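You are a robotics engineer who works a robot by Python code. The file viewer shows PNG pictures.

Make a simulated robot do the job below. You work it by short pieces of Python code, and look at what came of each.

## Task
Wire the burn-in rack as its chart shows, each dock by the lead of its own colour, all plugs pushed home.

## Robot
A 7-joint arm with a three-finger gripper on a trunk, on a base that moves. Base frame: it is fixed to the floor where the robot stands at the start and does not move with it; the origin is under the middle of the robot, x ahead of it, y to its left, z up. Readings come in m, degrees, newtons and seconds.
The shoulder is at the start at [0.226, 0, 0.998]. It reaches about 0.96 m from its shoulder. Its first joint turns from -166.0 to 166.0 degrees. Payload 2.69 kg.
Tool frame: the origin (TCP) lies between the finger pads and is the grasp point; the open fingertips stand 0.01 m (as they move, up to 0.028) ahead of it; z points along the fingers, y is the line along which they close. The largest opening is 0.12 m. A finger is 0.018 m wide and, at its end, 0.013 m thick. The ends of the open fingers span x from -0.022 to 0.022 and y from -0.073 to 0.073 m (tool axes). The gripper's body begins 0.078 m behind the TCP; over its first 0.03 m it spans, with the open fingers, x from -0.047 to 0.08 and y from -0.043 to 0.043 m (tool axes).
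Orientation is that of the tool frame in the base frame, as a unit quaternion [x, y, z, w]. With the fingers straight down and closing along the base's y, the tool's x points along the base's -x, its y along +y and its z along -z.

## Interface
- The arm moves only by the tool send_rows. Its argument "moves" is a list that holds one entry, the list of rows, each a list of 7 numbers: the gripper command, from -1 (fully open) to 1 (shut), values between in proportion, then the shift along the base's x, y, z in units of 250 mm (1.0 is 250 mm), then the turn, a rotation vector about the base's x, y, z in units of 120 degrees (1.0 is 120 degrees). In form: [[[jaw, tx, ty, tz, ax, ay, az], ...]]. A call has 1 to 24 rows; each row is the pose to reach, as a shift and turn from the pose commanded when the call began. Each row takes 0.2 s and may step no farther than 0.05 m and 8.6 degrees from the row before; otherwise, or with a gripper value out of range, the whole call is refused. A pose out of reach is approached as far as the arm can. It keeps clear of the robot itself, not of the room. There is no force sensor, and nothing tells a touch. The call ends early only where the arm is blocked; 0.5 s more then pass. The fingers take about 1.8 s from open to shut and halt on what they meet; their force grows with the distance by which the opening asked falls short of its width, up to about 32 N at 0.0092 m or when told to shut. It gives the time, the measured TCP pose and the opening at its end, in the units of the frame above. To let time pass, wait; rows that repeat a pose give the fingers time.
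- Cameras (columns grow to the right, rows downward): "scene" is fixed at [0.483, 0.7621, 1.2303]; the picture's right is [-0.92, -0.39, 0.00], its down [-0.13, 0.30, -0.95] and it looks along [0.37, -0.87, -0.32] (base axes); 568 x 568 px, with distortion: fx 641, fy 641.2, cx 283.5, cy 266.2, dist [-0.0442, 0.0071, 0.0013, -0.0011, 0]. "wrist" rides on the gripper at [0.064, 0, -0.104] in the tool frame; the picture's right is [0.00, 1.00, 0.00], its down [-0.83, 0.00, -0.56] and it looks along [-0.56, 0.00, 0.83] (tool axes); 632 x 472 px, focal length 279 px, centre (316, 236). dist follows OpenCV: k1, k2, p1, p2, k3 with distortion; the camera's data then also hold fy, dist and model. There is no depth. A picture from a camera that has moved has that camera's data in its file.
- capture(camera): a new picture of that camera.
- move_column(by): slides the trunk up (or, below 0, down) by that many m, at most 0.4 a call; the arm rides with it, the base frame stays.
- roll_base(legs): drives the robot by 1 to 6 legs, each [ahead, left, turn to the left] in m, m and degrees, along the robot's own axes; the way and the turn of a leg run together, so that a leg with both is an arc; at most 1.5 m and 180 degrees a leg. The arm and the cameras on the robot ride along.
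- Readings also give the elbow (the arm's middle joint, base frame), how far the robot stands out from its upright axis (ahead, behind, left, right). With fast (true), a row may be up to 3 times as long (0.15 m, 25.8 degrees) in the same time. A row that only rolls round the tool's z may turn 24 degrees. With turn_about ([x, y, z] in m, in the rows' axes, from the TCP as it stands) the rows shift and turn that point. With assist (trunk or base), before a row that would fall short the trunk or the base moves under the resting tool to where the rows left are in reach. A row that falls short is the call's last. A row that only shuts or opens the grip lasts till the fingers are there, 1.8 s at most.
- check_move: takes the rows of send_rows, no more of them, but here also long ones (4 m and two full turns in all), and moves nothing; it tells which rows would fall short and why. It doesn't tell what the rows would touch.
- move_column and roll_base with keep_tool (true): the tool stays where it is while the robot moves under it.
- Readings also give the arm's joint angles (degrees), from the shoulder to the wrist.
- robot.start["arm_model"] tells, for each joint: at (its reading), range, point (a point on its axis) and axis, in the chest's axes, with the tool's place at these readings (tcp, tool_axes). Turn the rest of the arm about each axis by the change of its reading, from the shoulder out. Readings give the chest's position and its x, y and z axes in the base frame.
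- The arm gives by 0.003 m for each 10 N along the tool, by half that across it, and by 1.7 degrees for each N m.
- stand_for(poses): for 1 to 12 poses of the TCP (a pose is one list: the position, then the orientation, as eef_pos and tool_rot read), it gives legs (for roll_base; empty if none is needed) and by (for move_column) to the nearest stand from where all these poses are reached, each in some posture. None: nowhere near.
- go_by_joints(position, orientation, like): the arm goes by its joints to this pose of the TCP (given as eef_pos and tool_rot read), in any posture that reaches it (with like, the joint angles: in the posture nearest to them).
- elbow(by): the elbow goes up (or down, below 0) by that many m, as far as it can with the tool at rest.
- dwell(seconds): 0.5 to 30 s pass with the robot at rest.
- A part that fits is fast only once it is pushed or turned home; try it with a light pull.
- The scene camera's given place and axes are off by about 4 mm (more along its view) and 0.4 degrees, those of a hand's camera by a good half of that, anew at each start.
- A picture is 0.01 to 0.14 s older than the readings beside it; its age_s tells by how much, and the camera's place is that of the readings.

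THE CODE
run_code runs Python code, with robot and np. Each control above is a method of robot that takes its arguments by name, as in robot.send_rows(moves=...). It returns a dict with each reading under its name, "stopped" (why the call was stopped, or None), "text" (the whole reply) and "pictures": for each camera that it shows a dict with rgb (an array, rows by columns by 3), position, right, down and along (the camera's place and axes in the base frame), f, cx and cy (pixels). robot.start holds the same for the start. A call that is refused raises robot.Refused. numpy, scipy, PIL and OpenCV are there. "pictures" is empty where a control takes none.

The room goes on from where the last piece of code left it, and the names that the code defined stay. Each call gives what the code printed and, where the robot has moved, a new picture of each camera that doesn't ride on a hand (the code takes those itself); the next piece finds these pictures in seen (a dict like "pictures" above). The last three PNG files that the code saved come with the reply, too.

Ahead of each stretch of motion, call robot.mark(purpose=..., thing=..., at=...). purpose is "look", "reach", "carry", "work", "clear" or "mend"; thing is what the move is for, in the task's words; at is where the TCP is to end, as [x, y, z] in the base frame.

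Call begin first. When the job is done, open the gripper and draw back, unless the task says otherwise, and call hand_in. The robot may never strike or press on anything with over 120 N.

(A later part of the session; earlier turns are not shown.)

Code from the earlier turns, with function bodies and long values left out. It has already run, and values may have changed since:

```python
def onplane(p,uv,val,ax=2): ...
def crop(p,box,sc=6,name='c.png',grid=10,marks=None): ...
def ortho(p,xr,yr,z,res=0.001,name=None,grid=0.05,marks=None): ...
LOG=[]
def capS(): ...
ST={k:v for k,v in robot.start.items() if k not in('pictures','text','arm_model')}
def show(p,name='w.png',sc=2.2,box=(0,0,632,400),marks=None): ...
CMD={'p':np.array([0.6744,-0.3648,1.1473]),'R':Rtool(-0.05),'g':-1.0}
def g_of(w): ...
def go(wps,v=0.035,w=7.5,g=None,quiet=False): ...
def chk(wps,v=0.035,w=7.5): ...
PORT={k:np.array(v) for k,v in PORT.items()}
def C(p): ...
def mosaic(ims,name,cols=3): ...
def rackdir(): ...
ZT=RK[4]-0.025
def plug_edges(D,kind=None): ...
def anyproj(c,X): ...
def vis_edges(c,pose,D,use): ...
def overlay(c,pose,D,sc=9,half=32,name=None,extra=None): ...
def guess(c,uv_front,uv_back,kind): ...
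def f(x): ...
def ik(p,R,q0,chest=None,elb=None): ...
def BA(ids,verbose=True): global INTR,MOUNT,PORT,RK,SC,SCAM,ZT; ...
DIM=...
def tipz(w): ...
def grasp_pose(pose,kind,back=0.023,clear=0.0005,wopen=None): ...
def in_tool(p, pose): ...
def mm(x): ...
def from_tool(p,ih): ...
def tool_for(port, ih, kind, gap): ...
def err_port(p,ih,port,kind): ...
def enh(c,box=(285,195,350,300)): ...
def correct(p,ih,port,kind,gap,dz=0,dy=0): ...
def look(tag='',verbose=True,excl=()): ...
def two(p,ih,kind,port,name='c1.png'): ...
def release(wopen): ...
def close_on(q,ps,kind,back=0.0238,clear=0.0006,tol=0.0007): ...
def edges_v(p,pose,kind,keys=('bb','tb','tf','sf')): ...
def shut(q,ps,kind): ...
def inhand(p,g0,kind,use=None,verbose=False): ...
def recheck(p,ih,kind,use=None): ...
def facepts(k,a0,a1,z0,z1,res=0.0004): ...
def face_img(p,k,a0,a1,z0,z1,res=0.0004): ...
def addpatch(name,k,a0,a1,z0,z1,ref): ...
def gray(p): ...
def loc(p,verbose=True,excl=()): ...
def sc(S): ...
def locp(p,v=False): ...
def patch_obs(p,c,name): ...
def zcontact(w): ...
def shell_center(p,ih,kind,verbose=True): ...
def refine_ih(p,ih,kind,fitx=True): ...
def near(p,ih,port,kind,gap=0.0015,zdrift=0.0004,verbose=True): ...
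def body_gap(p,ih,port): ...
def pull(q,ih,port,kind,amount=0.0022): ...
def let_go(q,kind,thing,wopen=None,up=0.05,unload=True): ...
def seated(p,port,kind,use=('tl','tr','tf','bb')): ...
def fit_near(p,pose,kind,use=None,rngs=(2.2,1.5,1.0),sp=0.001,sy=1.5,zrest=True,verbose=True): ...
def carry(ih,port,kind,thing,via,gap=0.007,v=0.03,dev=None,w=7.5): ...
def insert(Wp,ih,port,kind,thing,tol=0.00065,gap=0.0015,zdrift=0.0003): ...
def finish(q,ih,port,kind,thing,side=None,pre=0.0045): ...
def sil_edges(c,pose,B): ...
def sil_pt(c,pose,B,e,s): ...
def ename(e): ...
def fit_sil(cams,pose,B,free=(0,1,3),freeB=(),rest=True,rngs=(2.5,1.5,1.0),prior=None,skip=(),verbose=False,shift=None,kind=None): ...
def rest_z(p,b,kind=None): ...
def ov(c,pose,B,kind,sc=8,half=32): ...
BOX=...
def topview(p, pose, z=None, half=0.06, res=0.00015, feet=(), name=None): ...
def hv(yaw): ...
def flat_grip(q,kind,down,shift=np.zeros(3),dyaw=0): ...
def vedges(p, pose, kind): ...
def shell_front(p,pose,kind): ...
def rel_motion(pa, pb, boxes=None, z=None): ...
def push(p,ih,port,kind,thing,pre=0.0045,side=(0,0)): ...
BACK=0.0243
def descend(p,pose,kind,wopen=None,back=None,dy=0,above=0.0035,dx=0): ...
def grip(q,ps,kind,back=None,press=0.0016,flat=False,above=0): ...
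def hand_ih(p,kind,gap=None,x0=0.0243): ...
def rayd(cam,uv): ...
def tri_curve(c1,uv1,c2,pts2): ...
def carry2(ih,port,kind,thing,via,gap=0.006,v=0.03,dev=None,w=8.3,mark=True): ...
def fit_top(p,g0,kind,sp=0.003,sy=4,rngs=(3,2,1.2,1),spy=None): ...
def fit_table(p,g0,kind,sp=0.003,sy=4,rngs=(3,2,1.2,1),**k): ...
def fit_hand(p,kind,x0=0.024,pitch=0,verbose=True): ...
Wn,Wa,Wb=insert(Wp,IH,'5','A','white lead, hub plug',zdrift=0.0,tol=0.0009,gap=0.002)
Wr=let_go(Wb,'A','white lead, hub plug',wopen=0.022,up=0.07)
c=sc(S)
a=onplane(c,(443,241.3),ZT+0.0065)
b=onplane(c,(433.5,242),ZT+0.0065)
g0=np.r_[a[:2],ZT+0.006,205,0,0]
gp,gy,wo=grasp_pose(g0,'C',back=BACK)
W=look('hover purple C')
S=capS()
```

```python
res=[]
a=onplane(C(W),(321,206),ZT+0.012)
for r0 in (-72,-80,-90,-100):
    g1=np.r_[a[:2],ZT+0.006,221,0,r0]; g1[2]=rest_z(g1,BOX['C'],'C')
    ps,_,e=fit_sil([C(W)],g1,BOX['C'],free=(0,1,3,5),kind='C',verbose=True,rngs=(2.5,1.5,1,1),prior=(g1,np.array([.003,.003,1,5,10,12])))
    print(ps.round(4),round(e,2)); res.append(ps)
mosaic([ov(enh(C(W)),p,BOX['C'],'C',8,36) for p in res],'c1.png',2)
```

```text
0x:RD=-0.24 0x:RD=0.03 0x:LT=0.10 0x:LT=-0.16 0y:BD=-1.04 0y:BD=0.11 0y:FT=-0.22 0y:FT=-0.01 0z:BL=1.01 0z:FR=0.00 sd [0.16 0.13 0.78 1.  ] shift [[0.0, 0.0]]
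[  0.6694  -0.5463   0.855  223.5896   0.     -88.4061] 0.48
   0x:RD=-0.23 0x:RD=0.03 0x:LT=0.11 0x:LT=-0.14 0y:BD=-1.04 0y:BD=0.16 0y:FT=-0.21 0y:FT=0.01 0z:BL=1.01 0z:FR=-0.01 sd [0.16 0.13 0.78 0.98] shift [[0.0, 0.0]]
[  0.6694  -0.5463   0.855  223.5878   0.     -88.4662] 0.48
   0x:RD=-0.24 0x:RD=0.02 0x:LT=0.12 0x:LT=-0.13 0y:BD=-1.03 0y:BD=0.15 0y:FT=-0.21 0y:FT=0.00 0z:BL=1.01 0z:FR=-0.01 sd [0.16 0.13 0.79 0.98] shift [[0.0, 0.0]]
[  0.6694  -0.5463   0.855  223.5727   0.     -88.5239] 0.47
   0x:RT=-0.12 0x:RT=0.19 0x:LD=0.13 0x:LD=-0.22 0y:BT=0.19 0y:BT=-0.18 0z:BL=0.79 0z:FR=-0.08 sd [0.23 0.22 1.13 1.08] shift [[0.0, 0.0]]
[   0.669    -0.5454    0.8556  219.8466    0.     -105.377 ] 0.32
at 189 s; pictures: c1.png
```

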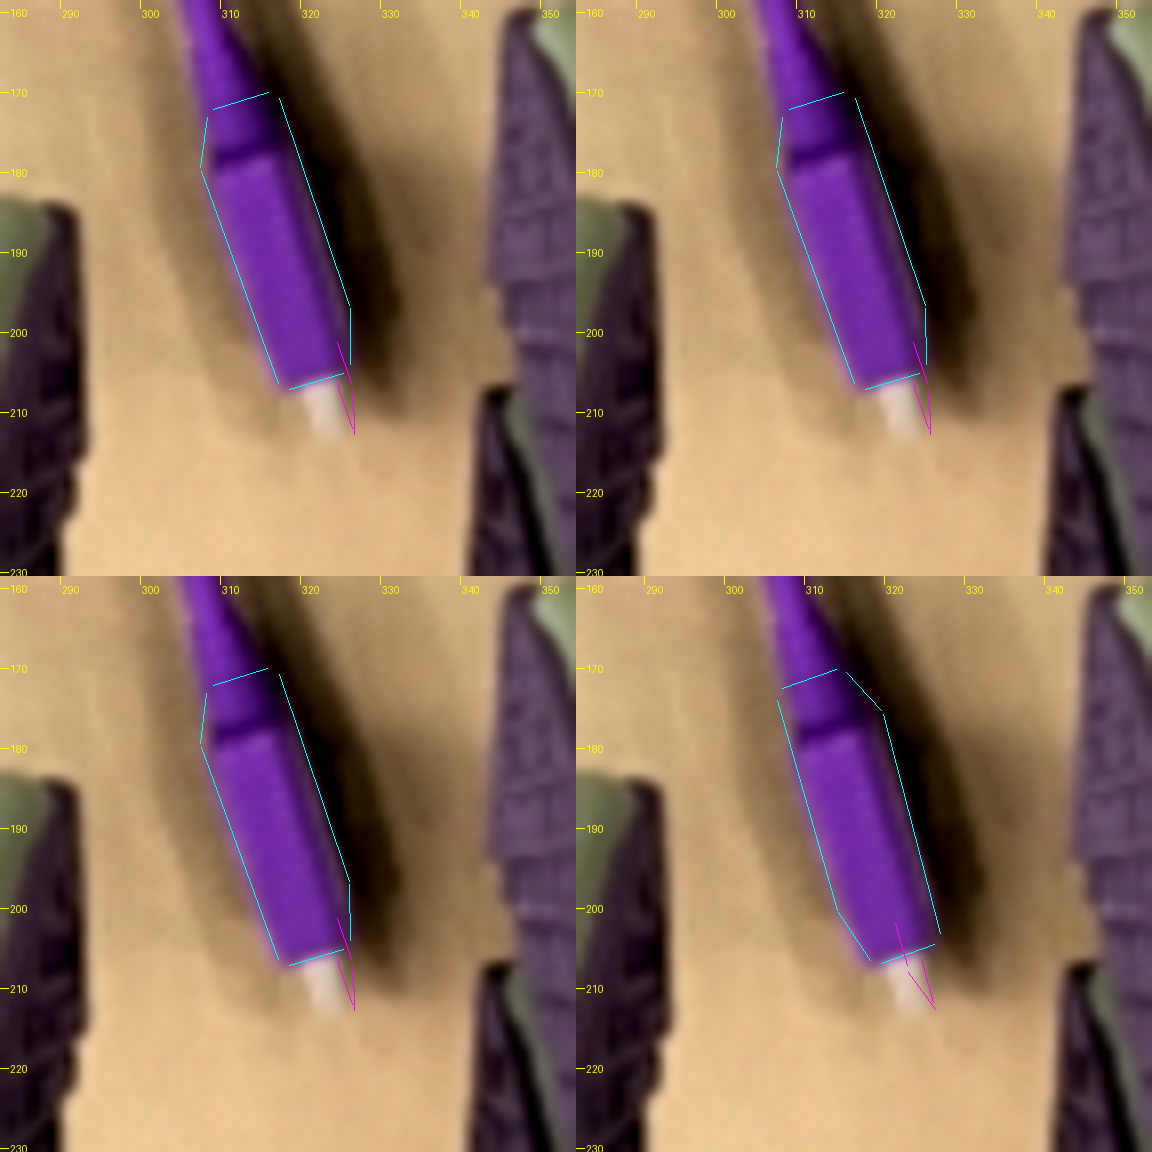

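```python
Pe=res[1]; f_,s_=hv(Pe[3]); wo=0.0215; gy=float(Pe[3])
o=np.r_[Pe[:2],zcontact(wo)]-W['dev']
def at(x,y,h): return o+f_*x+s_*y+[0,0,h]
robot.mark(purpose='work',thing='purple lead, dock plug (tip it flat)',at=list(map(float,at(-BACK,0.0095,0.009))))
go([(at(-0.014,0.003,0.025),gy),(at(-0.012,0.0035,0.0095),gy),(at(-0.012,0.008,0.009),gy),(at(-0.012,0.013,0.009),gy),(at(-0.012,0.018,0.009),gy),(at(-0.018,0.0135,0.0095),gy),(at(-BACK,0.0095,0.0095),gy)],g=g_of(wo),v=0.02)
W2=look('tipped'); crop(enh(C(W2)),(265,170,369,274),8,'c2.png')
```

```text
t=191.4 cmd [ 0.6943 -0.5359  0.8862] [223.6   0.    0. ] dp mm [-0.6 -1.2  1.3] dr [ 0.04 -0.11 -0.16] w 0.0209 q [8.0, 109.4, 86.2, 104.5, 70.5, 88.8, -156.5]
loc 105  | drop [] rms 0.00 sd [0.5 0.5 0.5] vs read [0. 0. 0. 0. 0. 0.] dev [-0.9 -1.   1. ] [-0.02 -0.14 -0.02]
at 191 s; pictures: scene, c2.png
```

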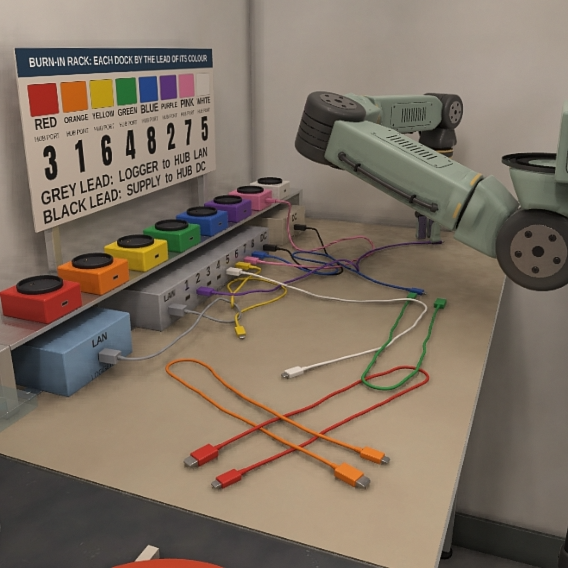

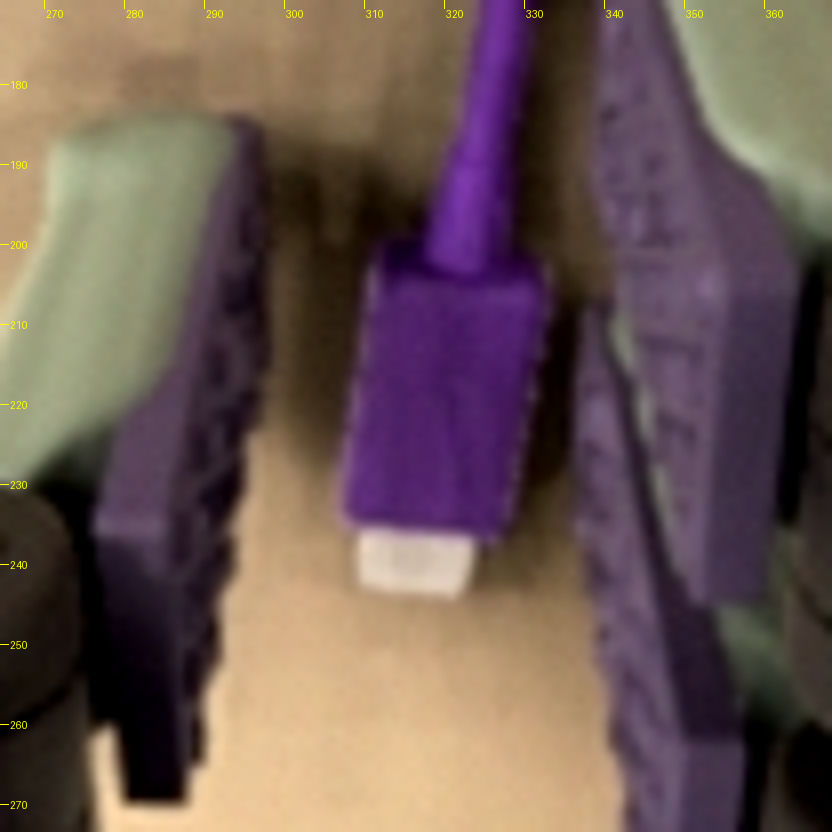

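```python
g1=guess(C(W2),(317,236),(322.5,205),'C')
P0,_,e=fit_table(W2,g1,'C',sp=0.002,sy=4); print(P0,e,mm(in_tool(W2,P0)))
def descend2(p,pose,kind,wopen=None,above=0.0035):
    wo=wopen or BOX[kind][1]+0.009; f_,s_=hv(pose[3]); gp=np.r_[pose[:2],zcontact(wo)+above]-BACK*f_
    gy=CMD['ypr'][0]+((pose[3]-CMD['ypr'][0]+180)%360-180); t=gp-p['dev']
    robot.mark(purpose='reach',thing=THING,at=list(map(float,gp)))
    go([(t+[0,0,0.004],gy),(t,gy),(t,gy)],g=g_of(wo),v=0.02)
    q=look('at plug'); ps,_,e=fit_table(q,pose,kind,sp=0.0015,sy=2,rngs=(3.5,2,1.2,1))
    print('plug in tool',mm(in_tool(q,ps)),'e %.2f'%e,'above contact %.1f mm'%((q['tp'][2]-zcontact(ST['gripper_width']))*1000)); return q,ps
THING='purple lead, dock plug'
assert e<0.7
Wq,Ps=descend2(W2,P0,'C')
it=in_tool(Wq,Ps)
if abs(it[1])<0.003 and abs(it[3])<6 and abs(it[0]-BACK)<0.004:
    Wg,IH0=grip(Wq,Ps,'C',flat=True); IH=hand_ih(Wg,'C',0.0002)
else: show(Wq,'w.png')
```

```text
len 0.0206
   0x:RD=-0.31 0x:RD=-0.66 0x:LT=0.32 0x:LT=0.04 0y:BD=-0.41 0y:FT=0.01 0y:FT=0.02 0z:BL=0.16 0z:FR=0.23 sd [0.12 0.14 0.79] shift [[0.0, 0.0]]
[   0.6751   -0.5547    0.8519 -142.9023    0.        0.    ] 0.3130971127993804 [ 25.53   0.24 -35.25  -6.47   0.1   -0.1 ]
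t=192.1 cmd [ 0.6954 -0.539   0.8801] [217.1   0.    0. ] dp mm [-0.4 -0.4  1.4] dr [ 0.07 -0.22 -0.12] w 0.0209 q [8.5, 108.3, 86.4, 104.1, 71.5, 89.0, -150.1]
loc 106  | drop [] rms 0.00 sd [0.5 0.5 0.5] vs read [0. 0. 0. 0. 0. 0.] dev [-0.1 -0.5  1.5] [-0.   -0.17 -0.03]
   0x:RT=-0.69 0x:RT=0.24 0x:LT=0.17 0x:LT=-0.11 0y:BD=-1.11 0y:FT=0.08 0y:FT=-0.01 0z:BR=-0.01 0z:BL=0.16 sd [0.13 0.15 0.65] shift [[0.0, 0.0]]
plug in tool [ 24.88   0.09 -29.59   0.31   0.13  -0.1 ] e 0.45 above contact 4.0 mm
t=194.2 cmd [ 0.6954 -0.539   0.873 ] [217.1   0.    0. ] dp mm [-0.3 -0.2  4. ] dr [-0.07 -0.15 -0.12] w 0.0128 q [8.4, 108.0, 86.9, 104.4, 71.9, 88.5, -150.2]
loc 107  | drop [] rms 0.00 sd [0.5 0.5 0.5] vs read [0. 0. 0. 0. 0. 0.] dev [-0.5 -0.   4.2] [-0.08 -0.13  0.02]
tip gap 0.22 by reading before: 4.64, commanded down 6.24
   0x:RT=0.32 0x:RT=-0.21 0x:LT=-0.22 0x:LT=0.08 0y:BD=-1.07 0y:BD=-0.49 0y:FT=-0.04 0y:FT=0.18 sd [0.18 0.21 1.35] shift [[0.0, 0.0]]
in hand [ 25.25  -1.12 -25.24  -3.07   0.06  -0.14] e 0.45
edges {'bb': array([207.41,   6.07]), 'tb': array([214.07,  12.41]), 'tf': array([245.56,  44.46])}
   0x:RT=0.32 0x:RT=-0.21 0x:LT=-0.22 0x:LT=0.08 0y:BD=-1.08 0y:BD=-0.49 0y:FT=-0.04 0y:FT=0.18 sd [0.18 0.21 1.35] shift [[0.0, 0.0]]
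in hand [ 25.24  -1.12 -25.22  -3.07   0.06  -0.14] e 0.45
shell centre y -0.19 mm at x 28.9, width 8.60, strength 64
ih [ 24.89  -1.09 -25.22  -3.48   0.     0.  ]
at 194 s; pictures: scene, g.png
```

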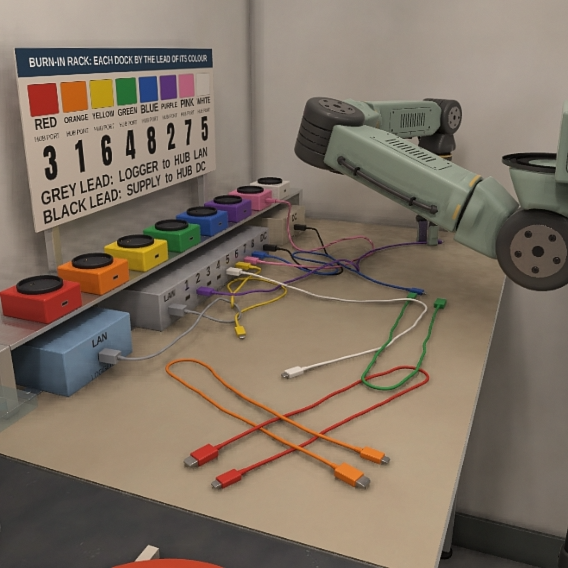

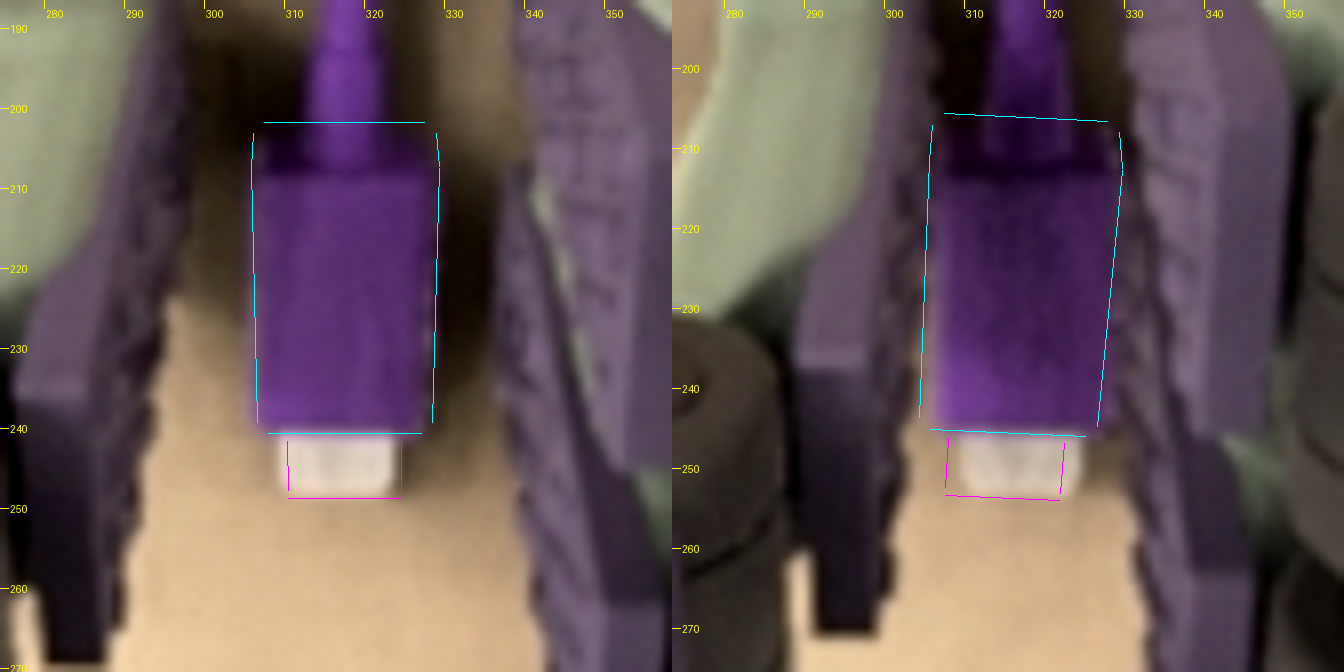

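```python
IH=np.array([0.0248,-0.00016,-0.0254,-0.5,0,0])
Wp=carry(IH,'purple','C','purple lead, dock plug',[([0.697,-0.537,0.895],214),([0.715,-0.48,0.945],170),([0.77,-0.38,0.975],105),([0.85,-0.31,0.98],40),([0.915,-0.29,0.977],4)],w=8.5,gap=0.006)
show(Wp,'w.png'); two(Wp,IH,'C','purple')
S=capS(); crop(enh(sc(S)),(220,185,480,325),5,'c2.png')
```

```text
t=201.5 cmd [ 0.9639 -0.289   0.9703] [1.1 0.  0. ] dp mm [-0.8 -0.4  1. ] dr [ 0.34 -0.11  0.07] w 0.0128 q [-26.7, 106.0, 75.0, 89.0, 73.9, 104.9, 112.3]
loc 108 3 4 blue purple d5 d6 d7 supD supC supM | drop [] rms 0.16 sd [0.07 0.06 0.03] vs read [ 0.11  0.99 -0.12 -0.    0.05 -0.01] dev [-0.   0.5  0.4] [ 0.3  -0.12  0.18]
err [-5.46  0.74 -0.33  0.18  0.12  0.3 ]
at 202 s; pictures: scene, w.png, c1.png, c2.png
```

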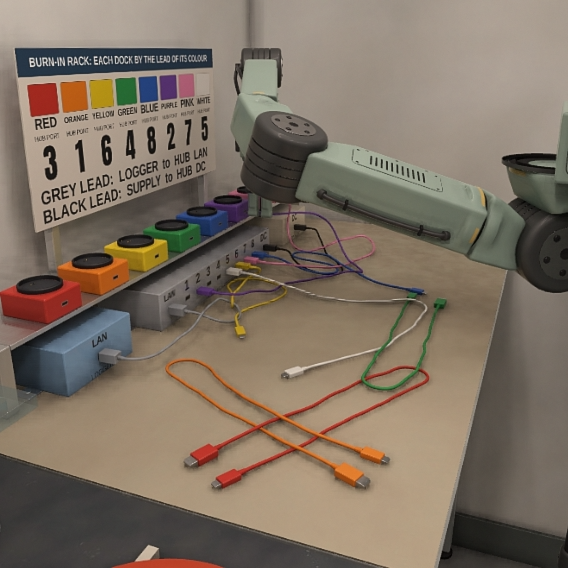

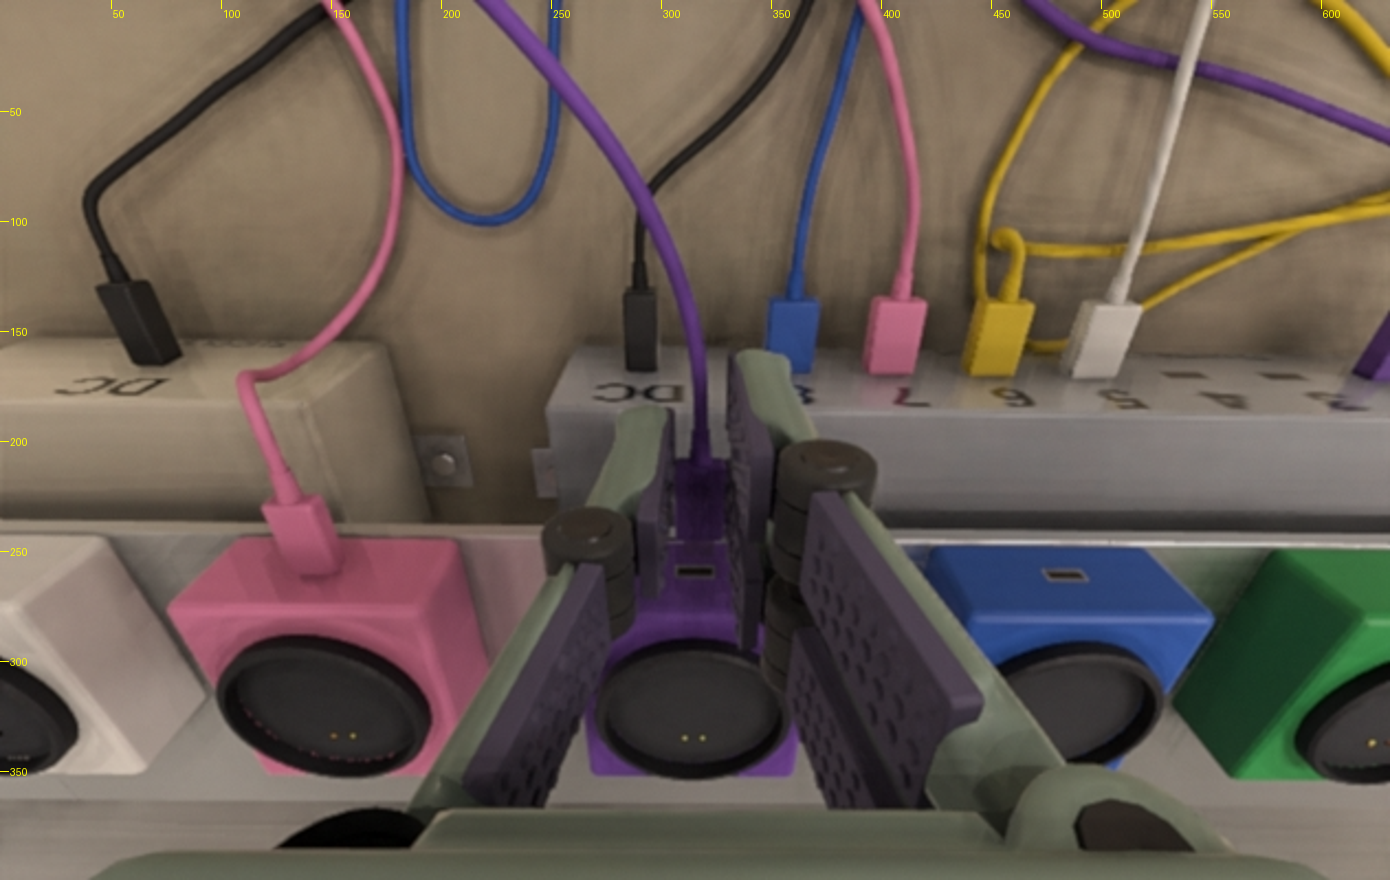

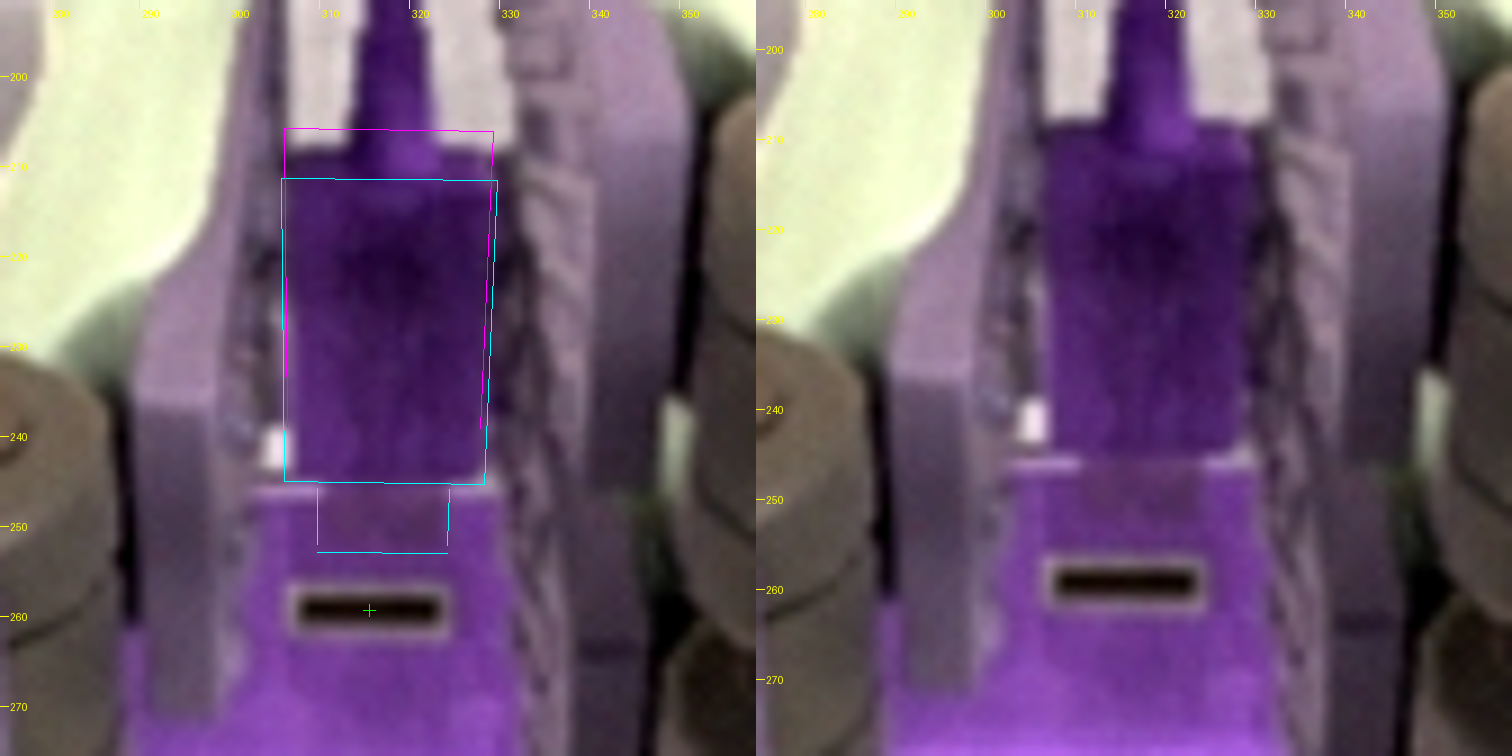

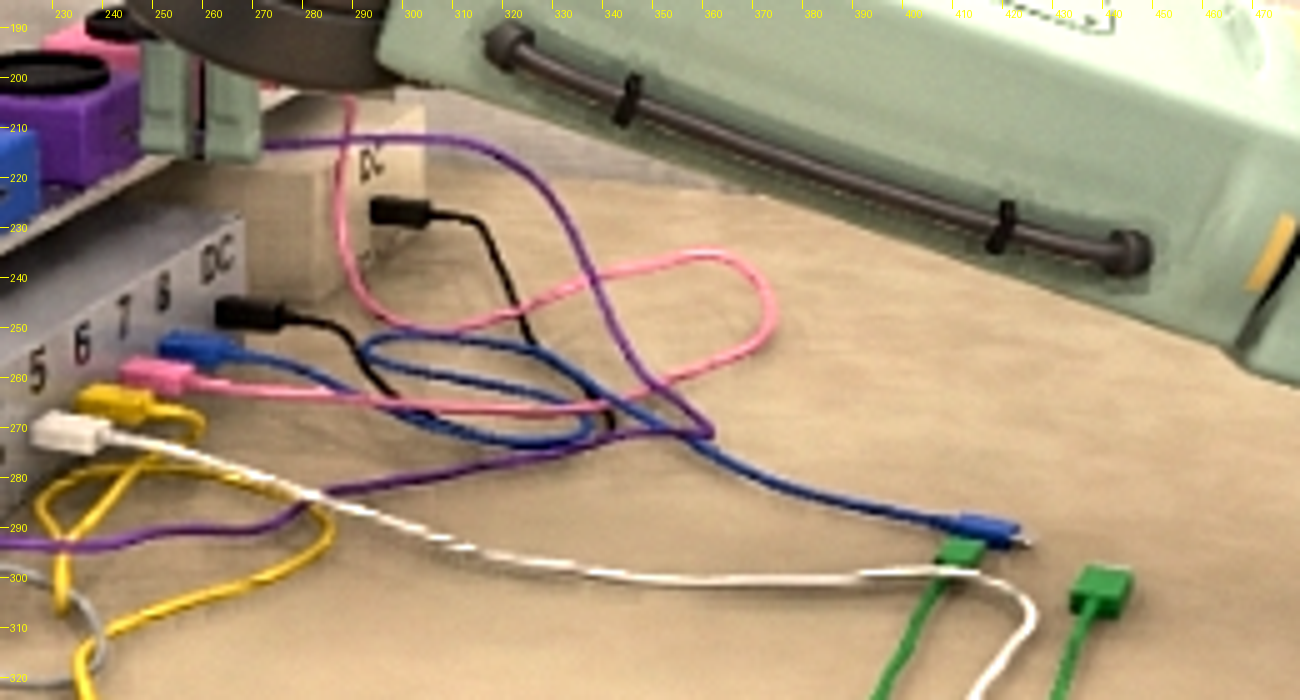

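```python
ims=[]
for i in (59,63,66,106,107,108):
    p=LOG[i]; ims.append(crop(enh(C(p)),(295,195,340,265),10,None))
    a=p['rgb'].astype(float)
    for nm,cols in (('side',np.r_[308:312,323:327]),('mid',np.r_[314:321])):
        pr=a[195:265][:,cols].mean(1); g=np.linalg.norm(np.diff(pr,axis=0),axis=1); pk=[j for j in range(1,len(g)-1) if g[j]>g[j-1] and g[j]>=g[j+1] and g[j]>6]
        print(i,nm,[(round(195.5+j+0.5*(g[j-1]-g[j+1])/(g[j-1]-2*g[j]+g[j+1]),1),int(g[j])) for j in pk])
mosaic(ims,'c1.png',3)
```

```text
59 side [(np.float64(205.0), 14), (np.float64(211.8), 21), (np.float64(218.4), 12), (np.float64(243.0), 10), (np.float64(244.7), 43), (np.float64(247.2), 7), (np.float64(251.2), 18)]
59 mid [(np.float64(209.6), 11), (np.float64(212.6), 22), (np.float64(217.2), 17), (np.float64(242.8), 13), (np.float64(244.8), 57), (np.float64(247.4), 34), (np.float64(249.6), 33), (np.float64(251.5), 54)]
63 side [(np.float64(200.4), 8), (np.float64(202.4), 6), (np.float64(205.6), 26), (np.float64(243.5), 16), (np.float64(245.4), 8), (np.float64(249.0), 8), (np.float64(251.4), 6), (np.float64(260.5), 27)]
63 mid [(np.float64(244.0), 20), (np.float64(251.3), 17), (np.float64(260.7), 47)]
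66 side [(np.float64(205.4), 10), (np.float64(208.5), 6), (np.float64(210.7), 10), (np.float64(243.4), 12), (np.float64(256.3), 7), (np.float64(259.2), 10)]
66 mid [(np.float64(210.5), 8), (np.float64(247.9), 7), (np.float64(259.6), 12)]
106 side [(np.float64(204.1), 6), (np.float64(208.5), 20), (np.float64(240.5), 33), (np.float64(249.3), 10)]
106 mid [(np.float64(206.6), 8), (np.float64(208.9), 12), (np.float64(240.6), 55), (np.float64(248.5), 29)]
107 side [(np.float64(213.8), 15), (np.float64(245.5), 31)]
107 mid [(np.float64(211.6), 10), (np.float64(214.4), 10), (np.float64(245.6), 45), (np.float64(253.4), 23)]
108 side [(np.float64(207.6), 44), (np.float64(245.5), 21), (np.float64(257.9), 20), (np.float64(260.7), 20)]
108 mid [(np.float64(215.1), 6), (np.float64(245.3), 6), (np.float64(257.8), 36), (np.float64(260.8), 34)]
at 202 s; pictures: c1.png
```

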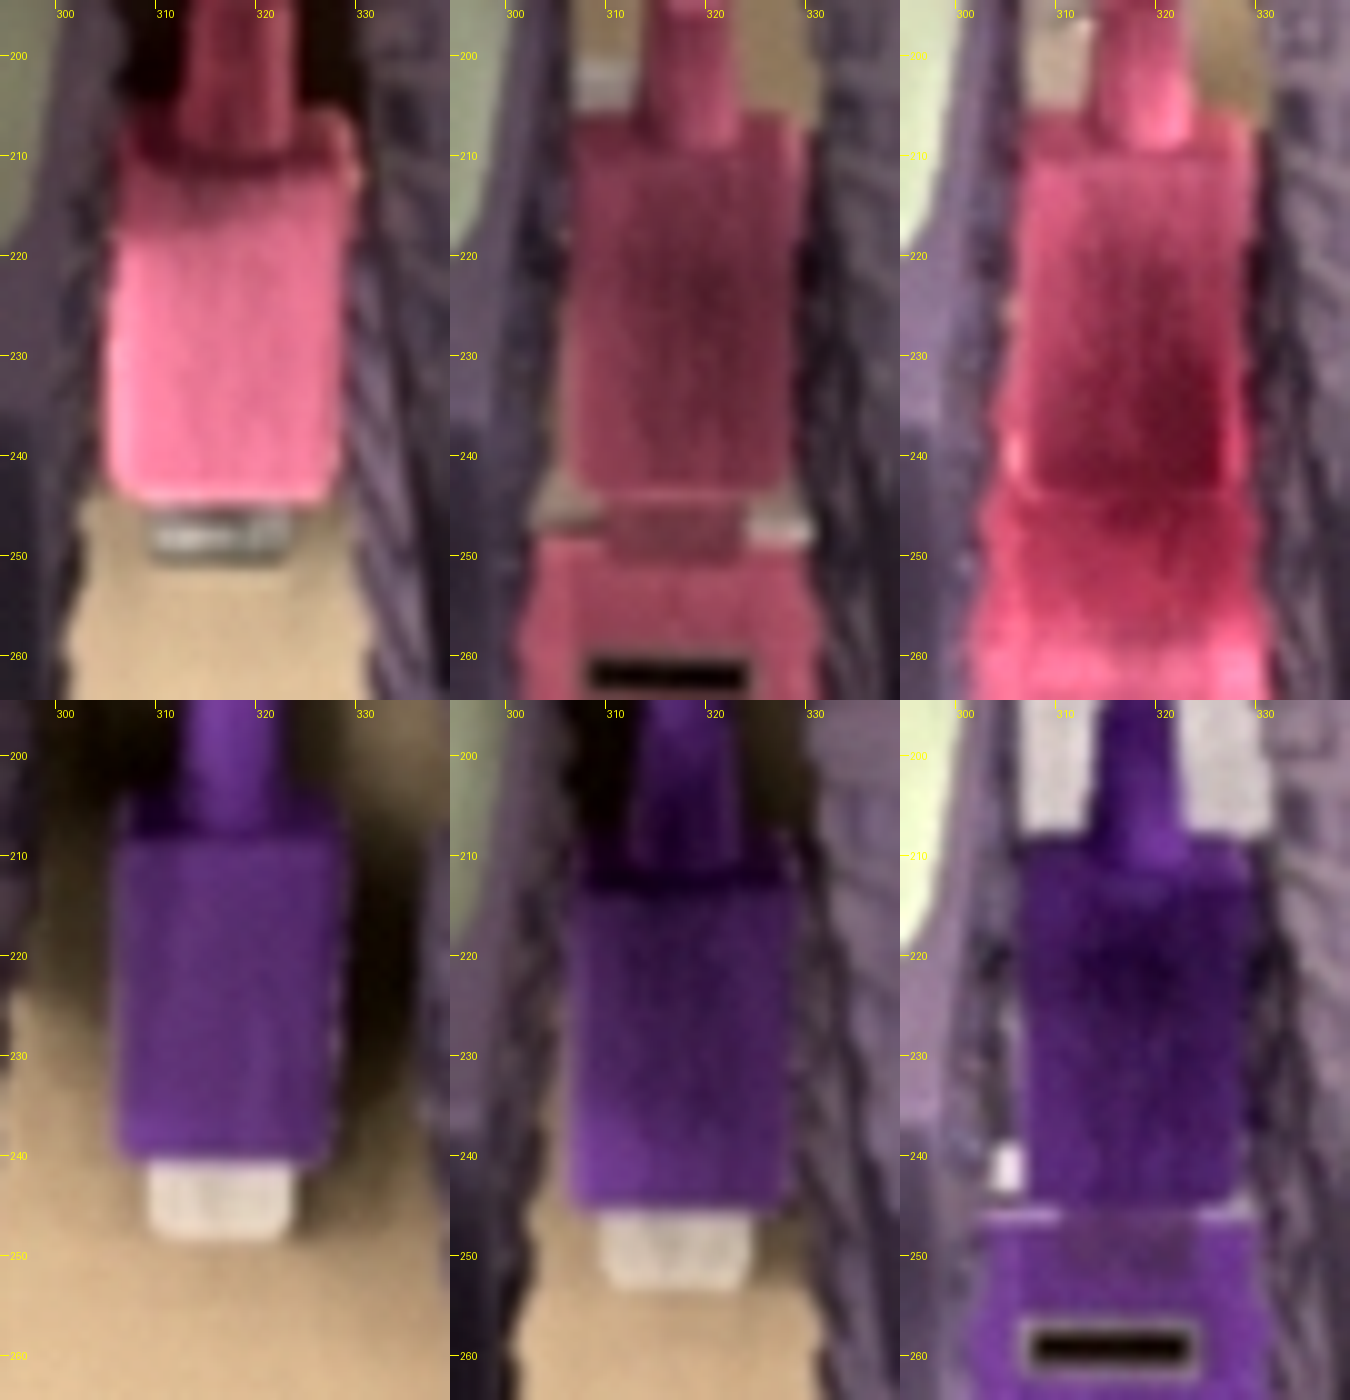

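```python
def insertC(Wp,ih,port,thing,tol=0.0008,gap=0.0017,zdrift=0.0001,pre=0.0034):
    q=near(Wp,ih,port,'C',gap=gap,zdrift=zdrift); e=err_port(q,ih,port,'C'); a=b=None
    overlay(enh(C(q)),from_tool(q,ih),DIM['C'],8,42,None,extra=PORT[port]).save('c2.png')
    if abs(e[1])<tol+0.0002 and abs(e[2])<tol: a,b=finish(q,ih,port,'C',thing,side=(-e[1]*0.8,-e[2]*0.8),pre=pre)
    return q,a,b
Wn,Wa,Wb=insertC(Wp,IH,'purple','purple lead, dock plug')
```

```text
t=202.4 cmd [ 0.9677 -0.2897  0.9705] [1.1 0.  0. ] dp mm [-0.5  0.1  0.4] dr [ 0.34 -0.11  0.07] w 0.0128 q [-26.3, 106.0, 75.2, 88.2, 74.1, 104.9, 112.7]
loc 109 4 blue d7 supD supC supM | drop ['d6'] rms 0.12 sd [0.1  0.12 0.04] vs read [ 0.13 -0.1   0.   -0.01 -0.06  0.02] dev [-0.4 -0.1  0.2] [ 0.29 -0.16  0.22]
err [-2.1  -0.6  -0.26  0.22  0.17  0.29]
t=204.0 cmd [ 0.98   -0.2891  0.9707] [1.1 0.  0. ] dp mm [-5.7 -0.2  0.8] dr [ 0.22  0.8  -0.27] w 0.0128 q [-25.3, 105.9, 75.7, 85.4, 74.1, 105.5, 114.6]
loc 110 4 blue d7 d8 | drop ['d6'] rms 0.05 sd [0.11 0.08 0.13] vs read [-0.27 -0.28  0.16 -0.11 -0.13  0.08] dev [-4.4 -0.1  1. ] [0.14 0.64 0.03]
body gap 0.95 mm slip 0.28 err [ 5.85 -0.2   0.25  0.03 -0.64  0.15]
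t=204.9 cmd [ 0.9734 -0.2892  0.9707] [1.1 0.  0. ] dp mm [0.4 0.1 0.3] dr [ 0.   -0.34 -0.04] w 0.0128 q [-26.0, 105.9, 75.3, 86.9, 74.6, 104.8, 114.0]
loc 111 4 blue d6 d7 d8 supD supC supM | drop [] rms 0.17 sd [0.1  0.1  0.05] vs read [ 0.62 -0.41  0.06 -0.02 -0.01  0.02] dev [1.7 0.2 0.1] [-0.05 -0.4   0.06]
after pull: body gap 1.01 mm err [ 5.79 -0.09 -0.1   0.06  0.39 -0.06]
at 205 s; pictures: scene, c2.png, c1.png
```

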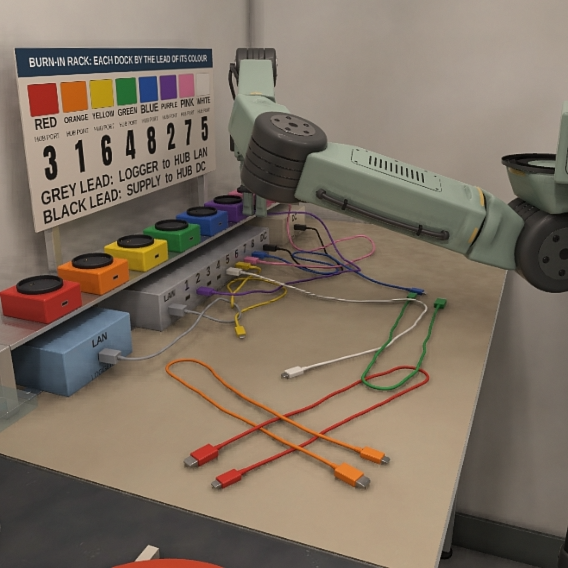

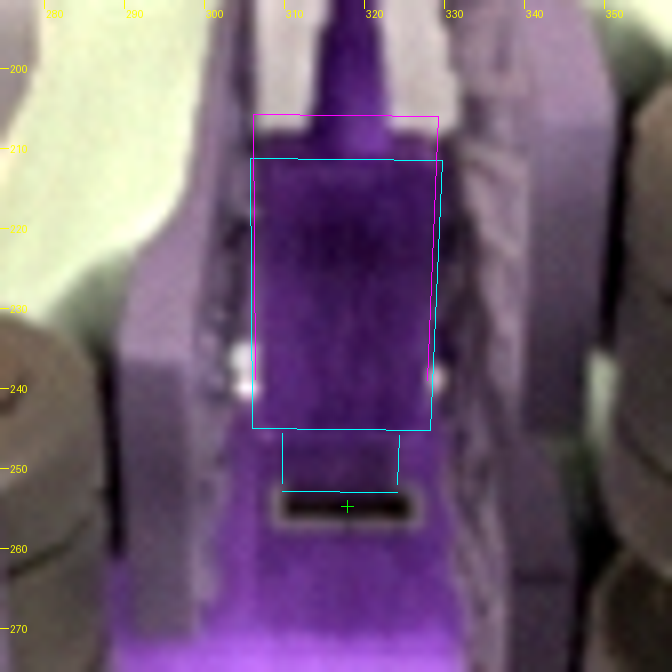

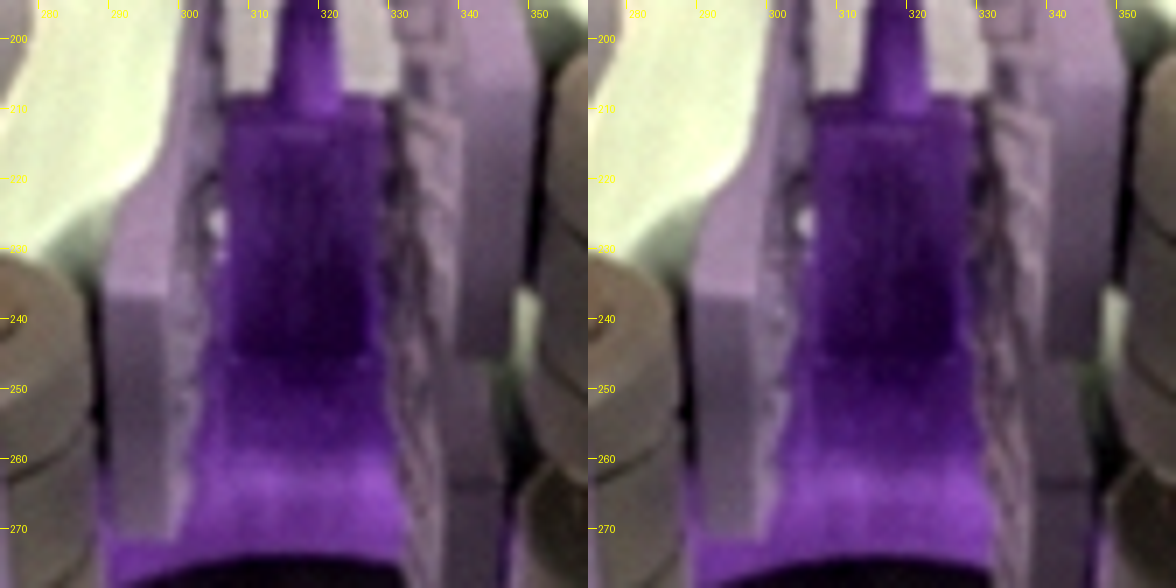

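```python
n,l=rackdir()
def rear_depth(p,port,kind='C'):
    a=p['rgb'].astype(float); cols=np.r_[308:312,323:327]; pr=a[195:215][:,cols].mean(1); g=np.linalg.norm(np.diff(pr,axis=0),axis=1)
    j=int(np.argmax(g[3:-3]))+3; v=195.5+j+0.5*(g[j-1]-g[j+1])/(g[j-1]-2*g[j]+g[j+1])
    w=onplane(C(p),(317,v),PORT[port][2]-BOX[kind][2]/2); return round(v,2),round(-(w-PORT[port])@n*1000,2)
for i,port in ((66,'pink'),(67,'pink'),(110,'purple'),(111,'purple')):
    p=LOG[i]; print(i,'tcp to port',round(-(p['tp']-PORT[port])@n*1000,2),mm(p['dev']),rear_depth(p,port))
```

```text
66 tcp to port 23.88 [-5.43 -1.13  1.37] (np.float64(210.73), np.float64(17.7))
67 tcp to port 24.47 [ 1.22 -0.83  0.79] (np.float64(210.68), np.float64(17.98))
110 tcp to port 25.47 [-4.43 -0.07  0.96] (np.float64(207.65), np.float64(20.96))
111 tcp to port 25.98 [1.69 0.19 0.05] (np.float64(207.67), np.float64(21.38))
at 205 s; pictures: none, as the robot has not moved
```

```python
Wr=let_go(Wb,'C','purple lead, dock plug',up=0.04); seated(Wr,'purple','C',use=('tl','tr','bb')); show(Wr,'w.png')
S=capS(); ortho(sc(S),(0.5,1.05),(-0.65,0.38),ZT+0.003,0.0008,'o.png')
```

```text
loc 112 4 green blue white d7 | drop [] rms 0.07 sd [0.07 0.09 0.05] vs read [-0.06 -0.97 -0.61  0.07 -0.03 -0.04] dev [-2.5 -1.   0.5] [-0.27 -0.08  0.12]
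   [(0, 'tl', 0.24), (0, 'tl', 0.0), (0, 'tr', -0.27), (0, 'bb', -0.0)]
purple seated gap 0.32 side 0.02 yaw 0.0 e 0.18
at 206 s; pictures: scene, w.png, o.png
```

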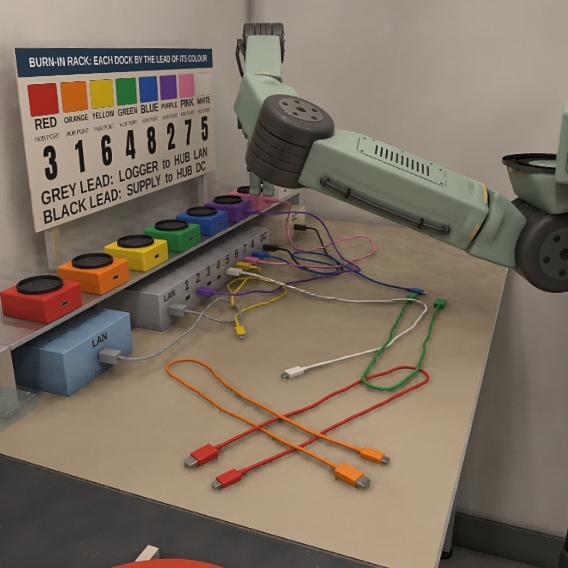

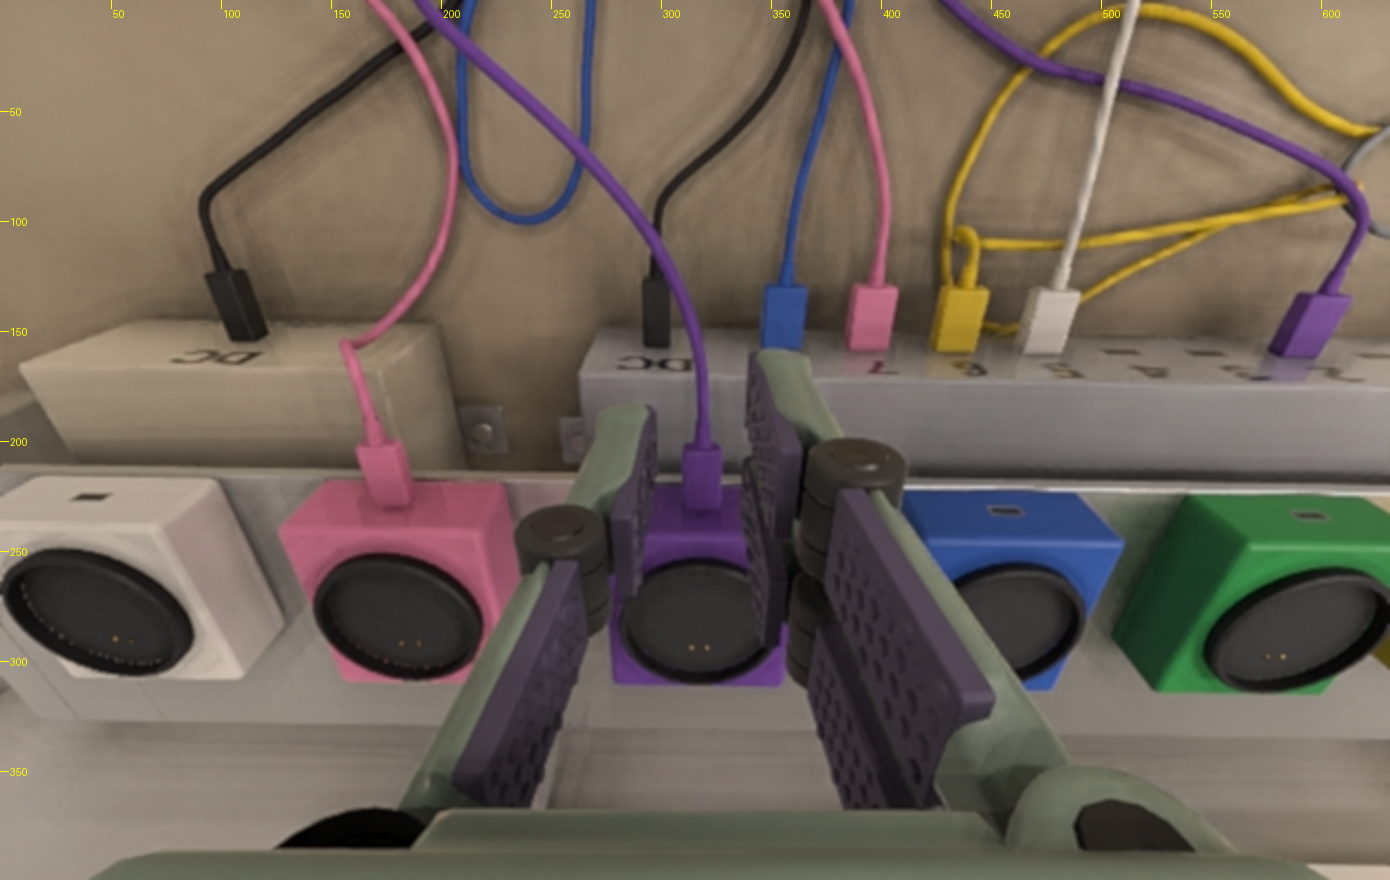

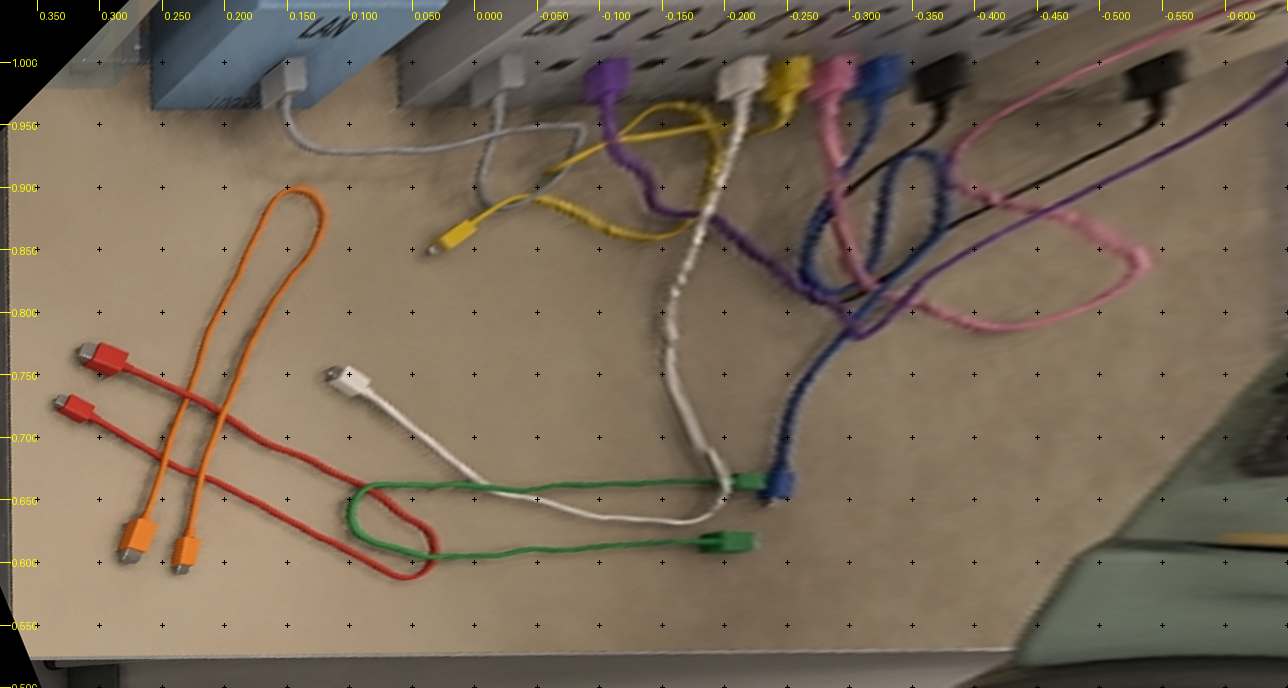

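```python
TOP=True; THING='white lead, dock plug'
g0=np.array([0.7535,0.109,ZT+0.003,60,0,0]); gp,gy,wo=grasp_pose(g0,'C',back=BACK)
robot.mark(purpose='reach',thing=THING,at=list(map(float,gp)))
go([([0.91,-0.24,1.01],5),([0.81,-0.04,0.975],38),(gp+[0,0,0.05],gy)],g=g_of(0.0215),v=0.04,w=8.3)
W=look('hover white C'); show(W,'w.png')
P0,_,e=fit_table(W,g0,'C',sp=0.006,sy=8,rngs=(3,3,2,1.2,1)); print(P0,e)
mosaic([ov(enh(C(W)),P0,BOX['C'],'C',8,42),topview(W,P0,feet=[(0,0,0.0215)],res=0.00018)],'c1.png',2)
```

```text
t=209.2 cmd [0.7413 0.088  0.9271] [60.  0.  0.] dp mm [ 0.9 -0.9  0.9] dr [-0.3  -0.17 -0.1 ] w 0.0204 q [-104.4, 103.0, 66.7, 129.4, 64.8, 98.5, 90.4]
loc 113  | drop [] rms 0.00 sd [0.5 0.5 0.5] vs read [0. 0. 0. 0. 0. 0.] dev [ 0.9 -0.4  0.9] [-0.3  -0.16  0.05]
   [(0, 'tl', 0.62), (0, 'tl', 0.85), (0, 'tr', -0.0), (0, 'tr', -0.0), (0, 'tf', 0.49), (0, 'tb', -0.29)]
[ 0.7538  0.1091  0.8521 59.5053  0.      0.    ] 0.4875959190845366
at 209 s; pictures: scene, w.png, c1.png
```

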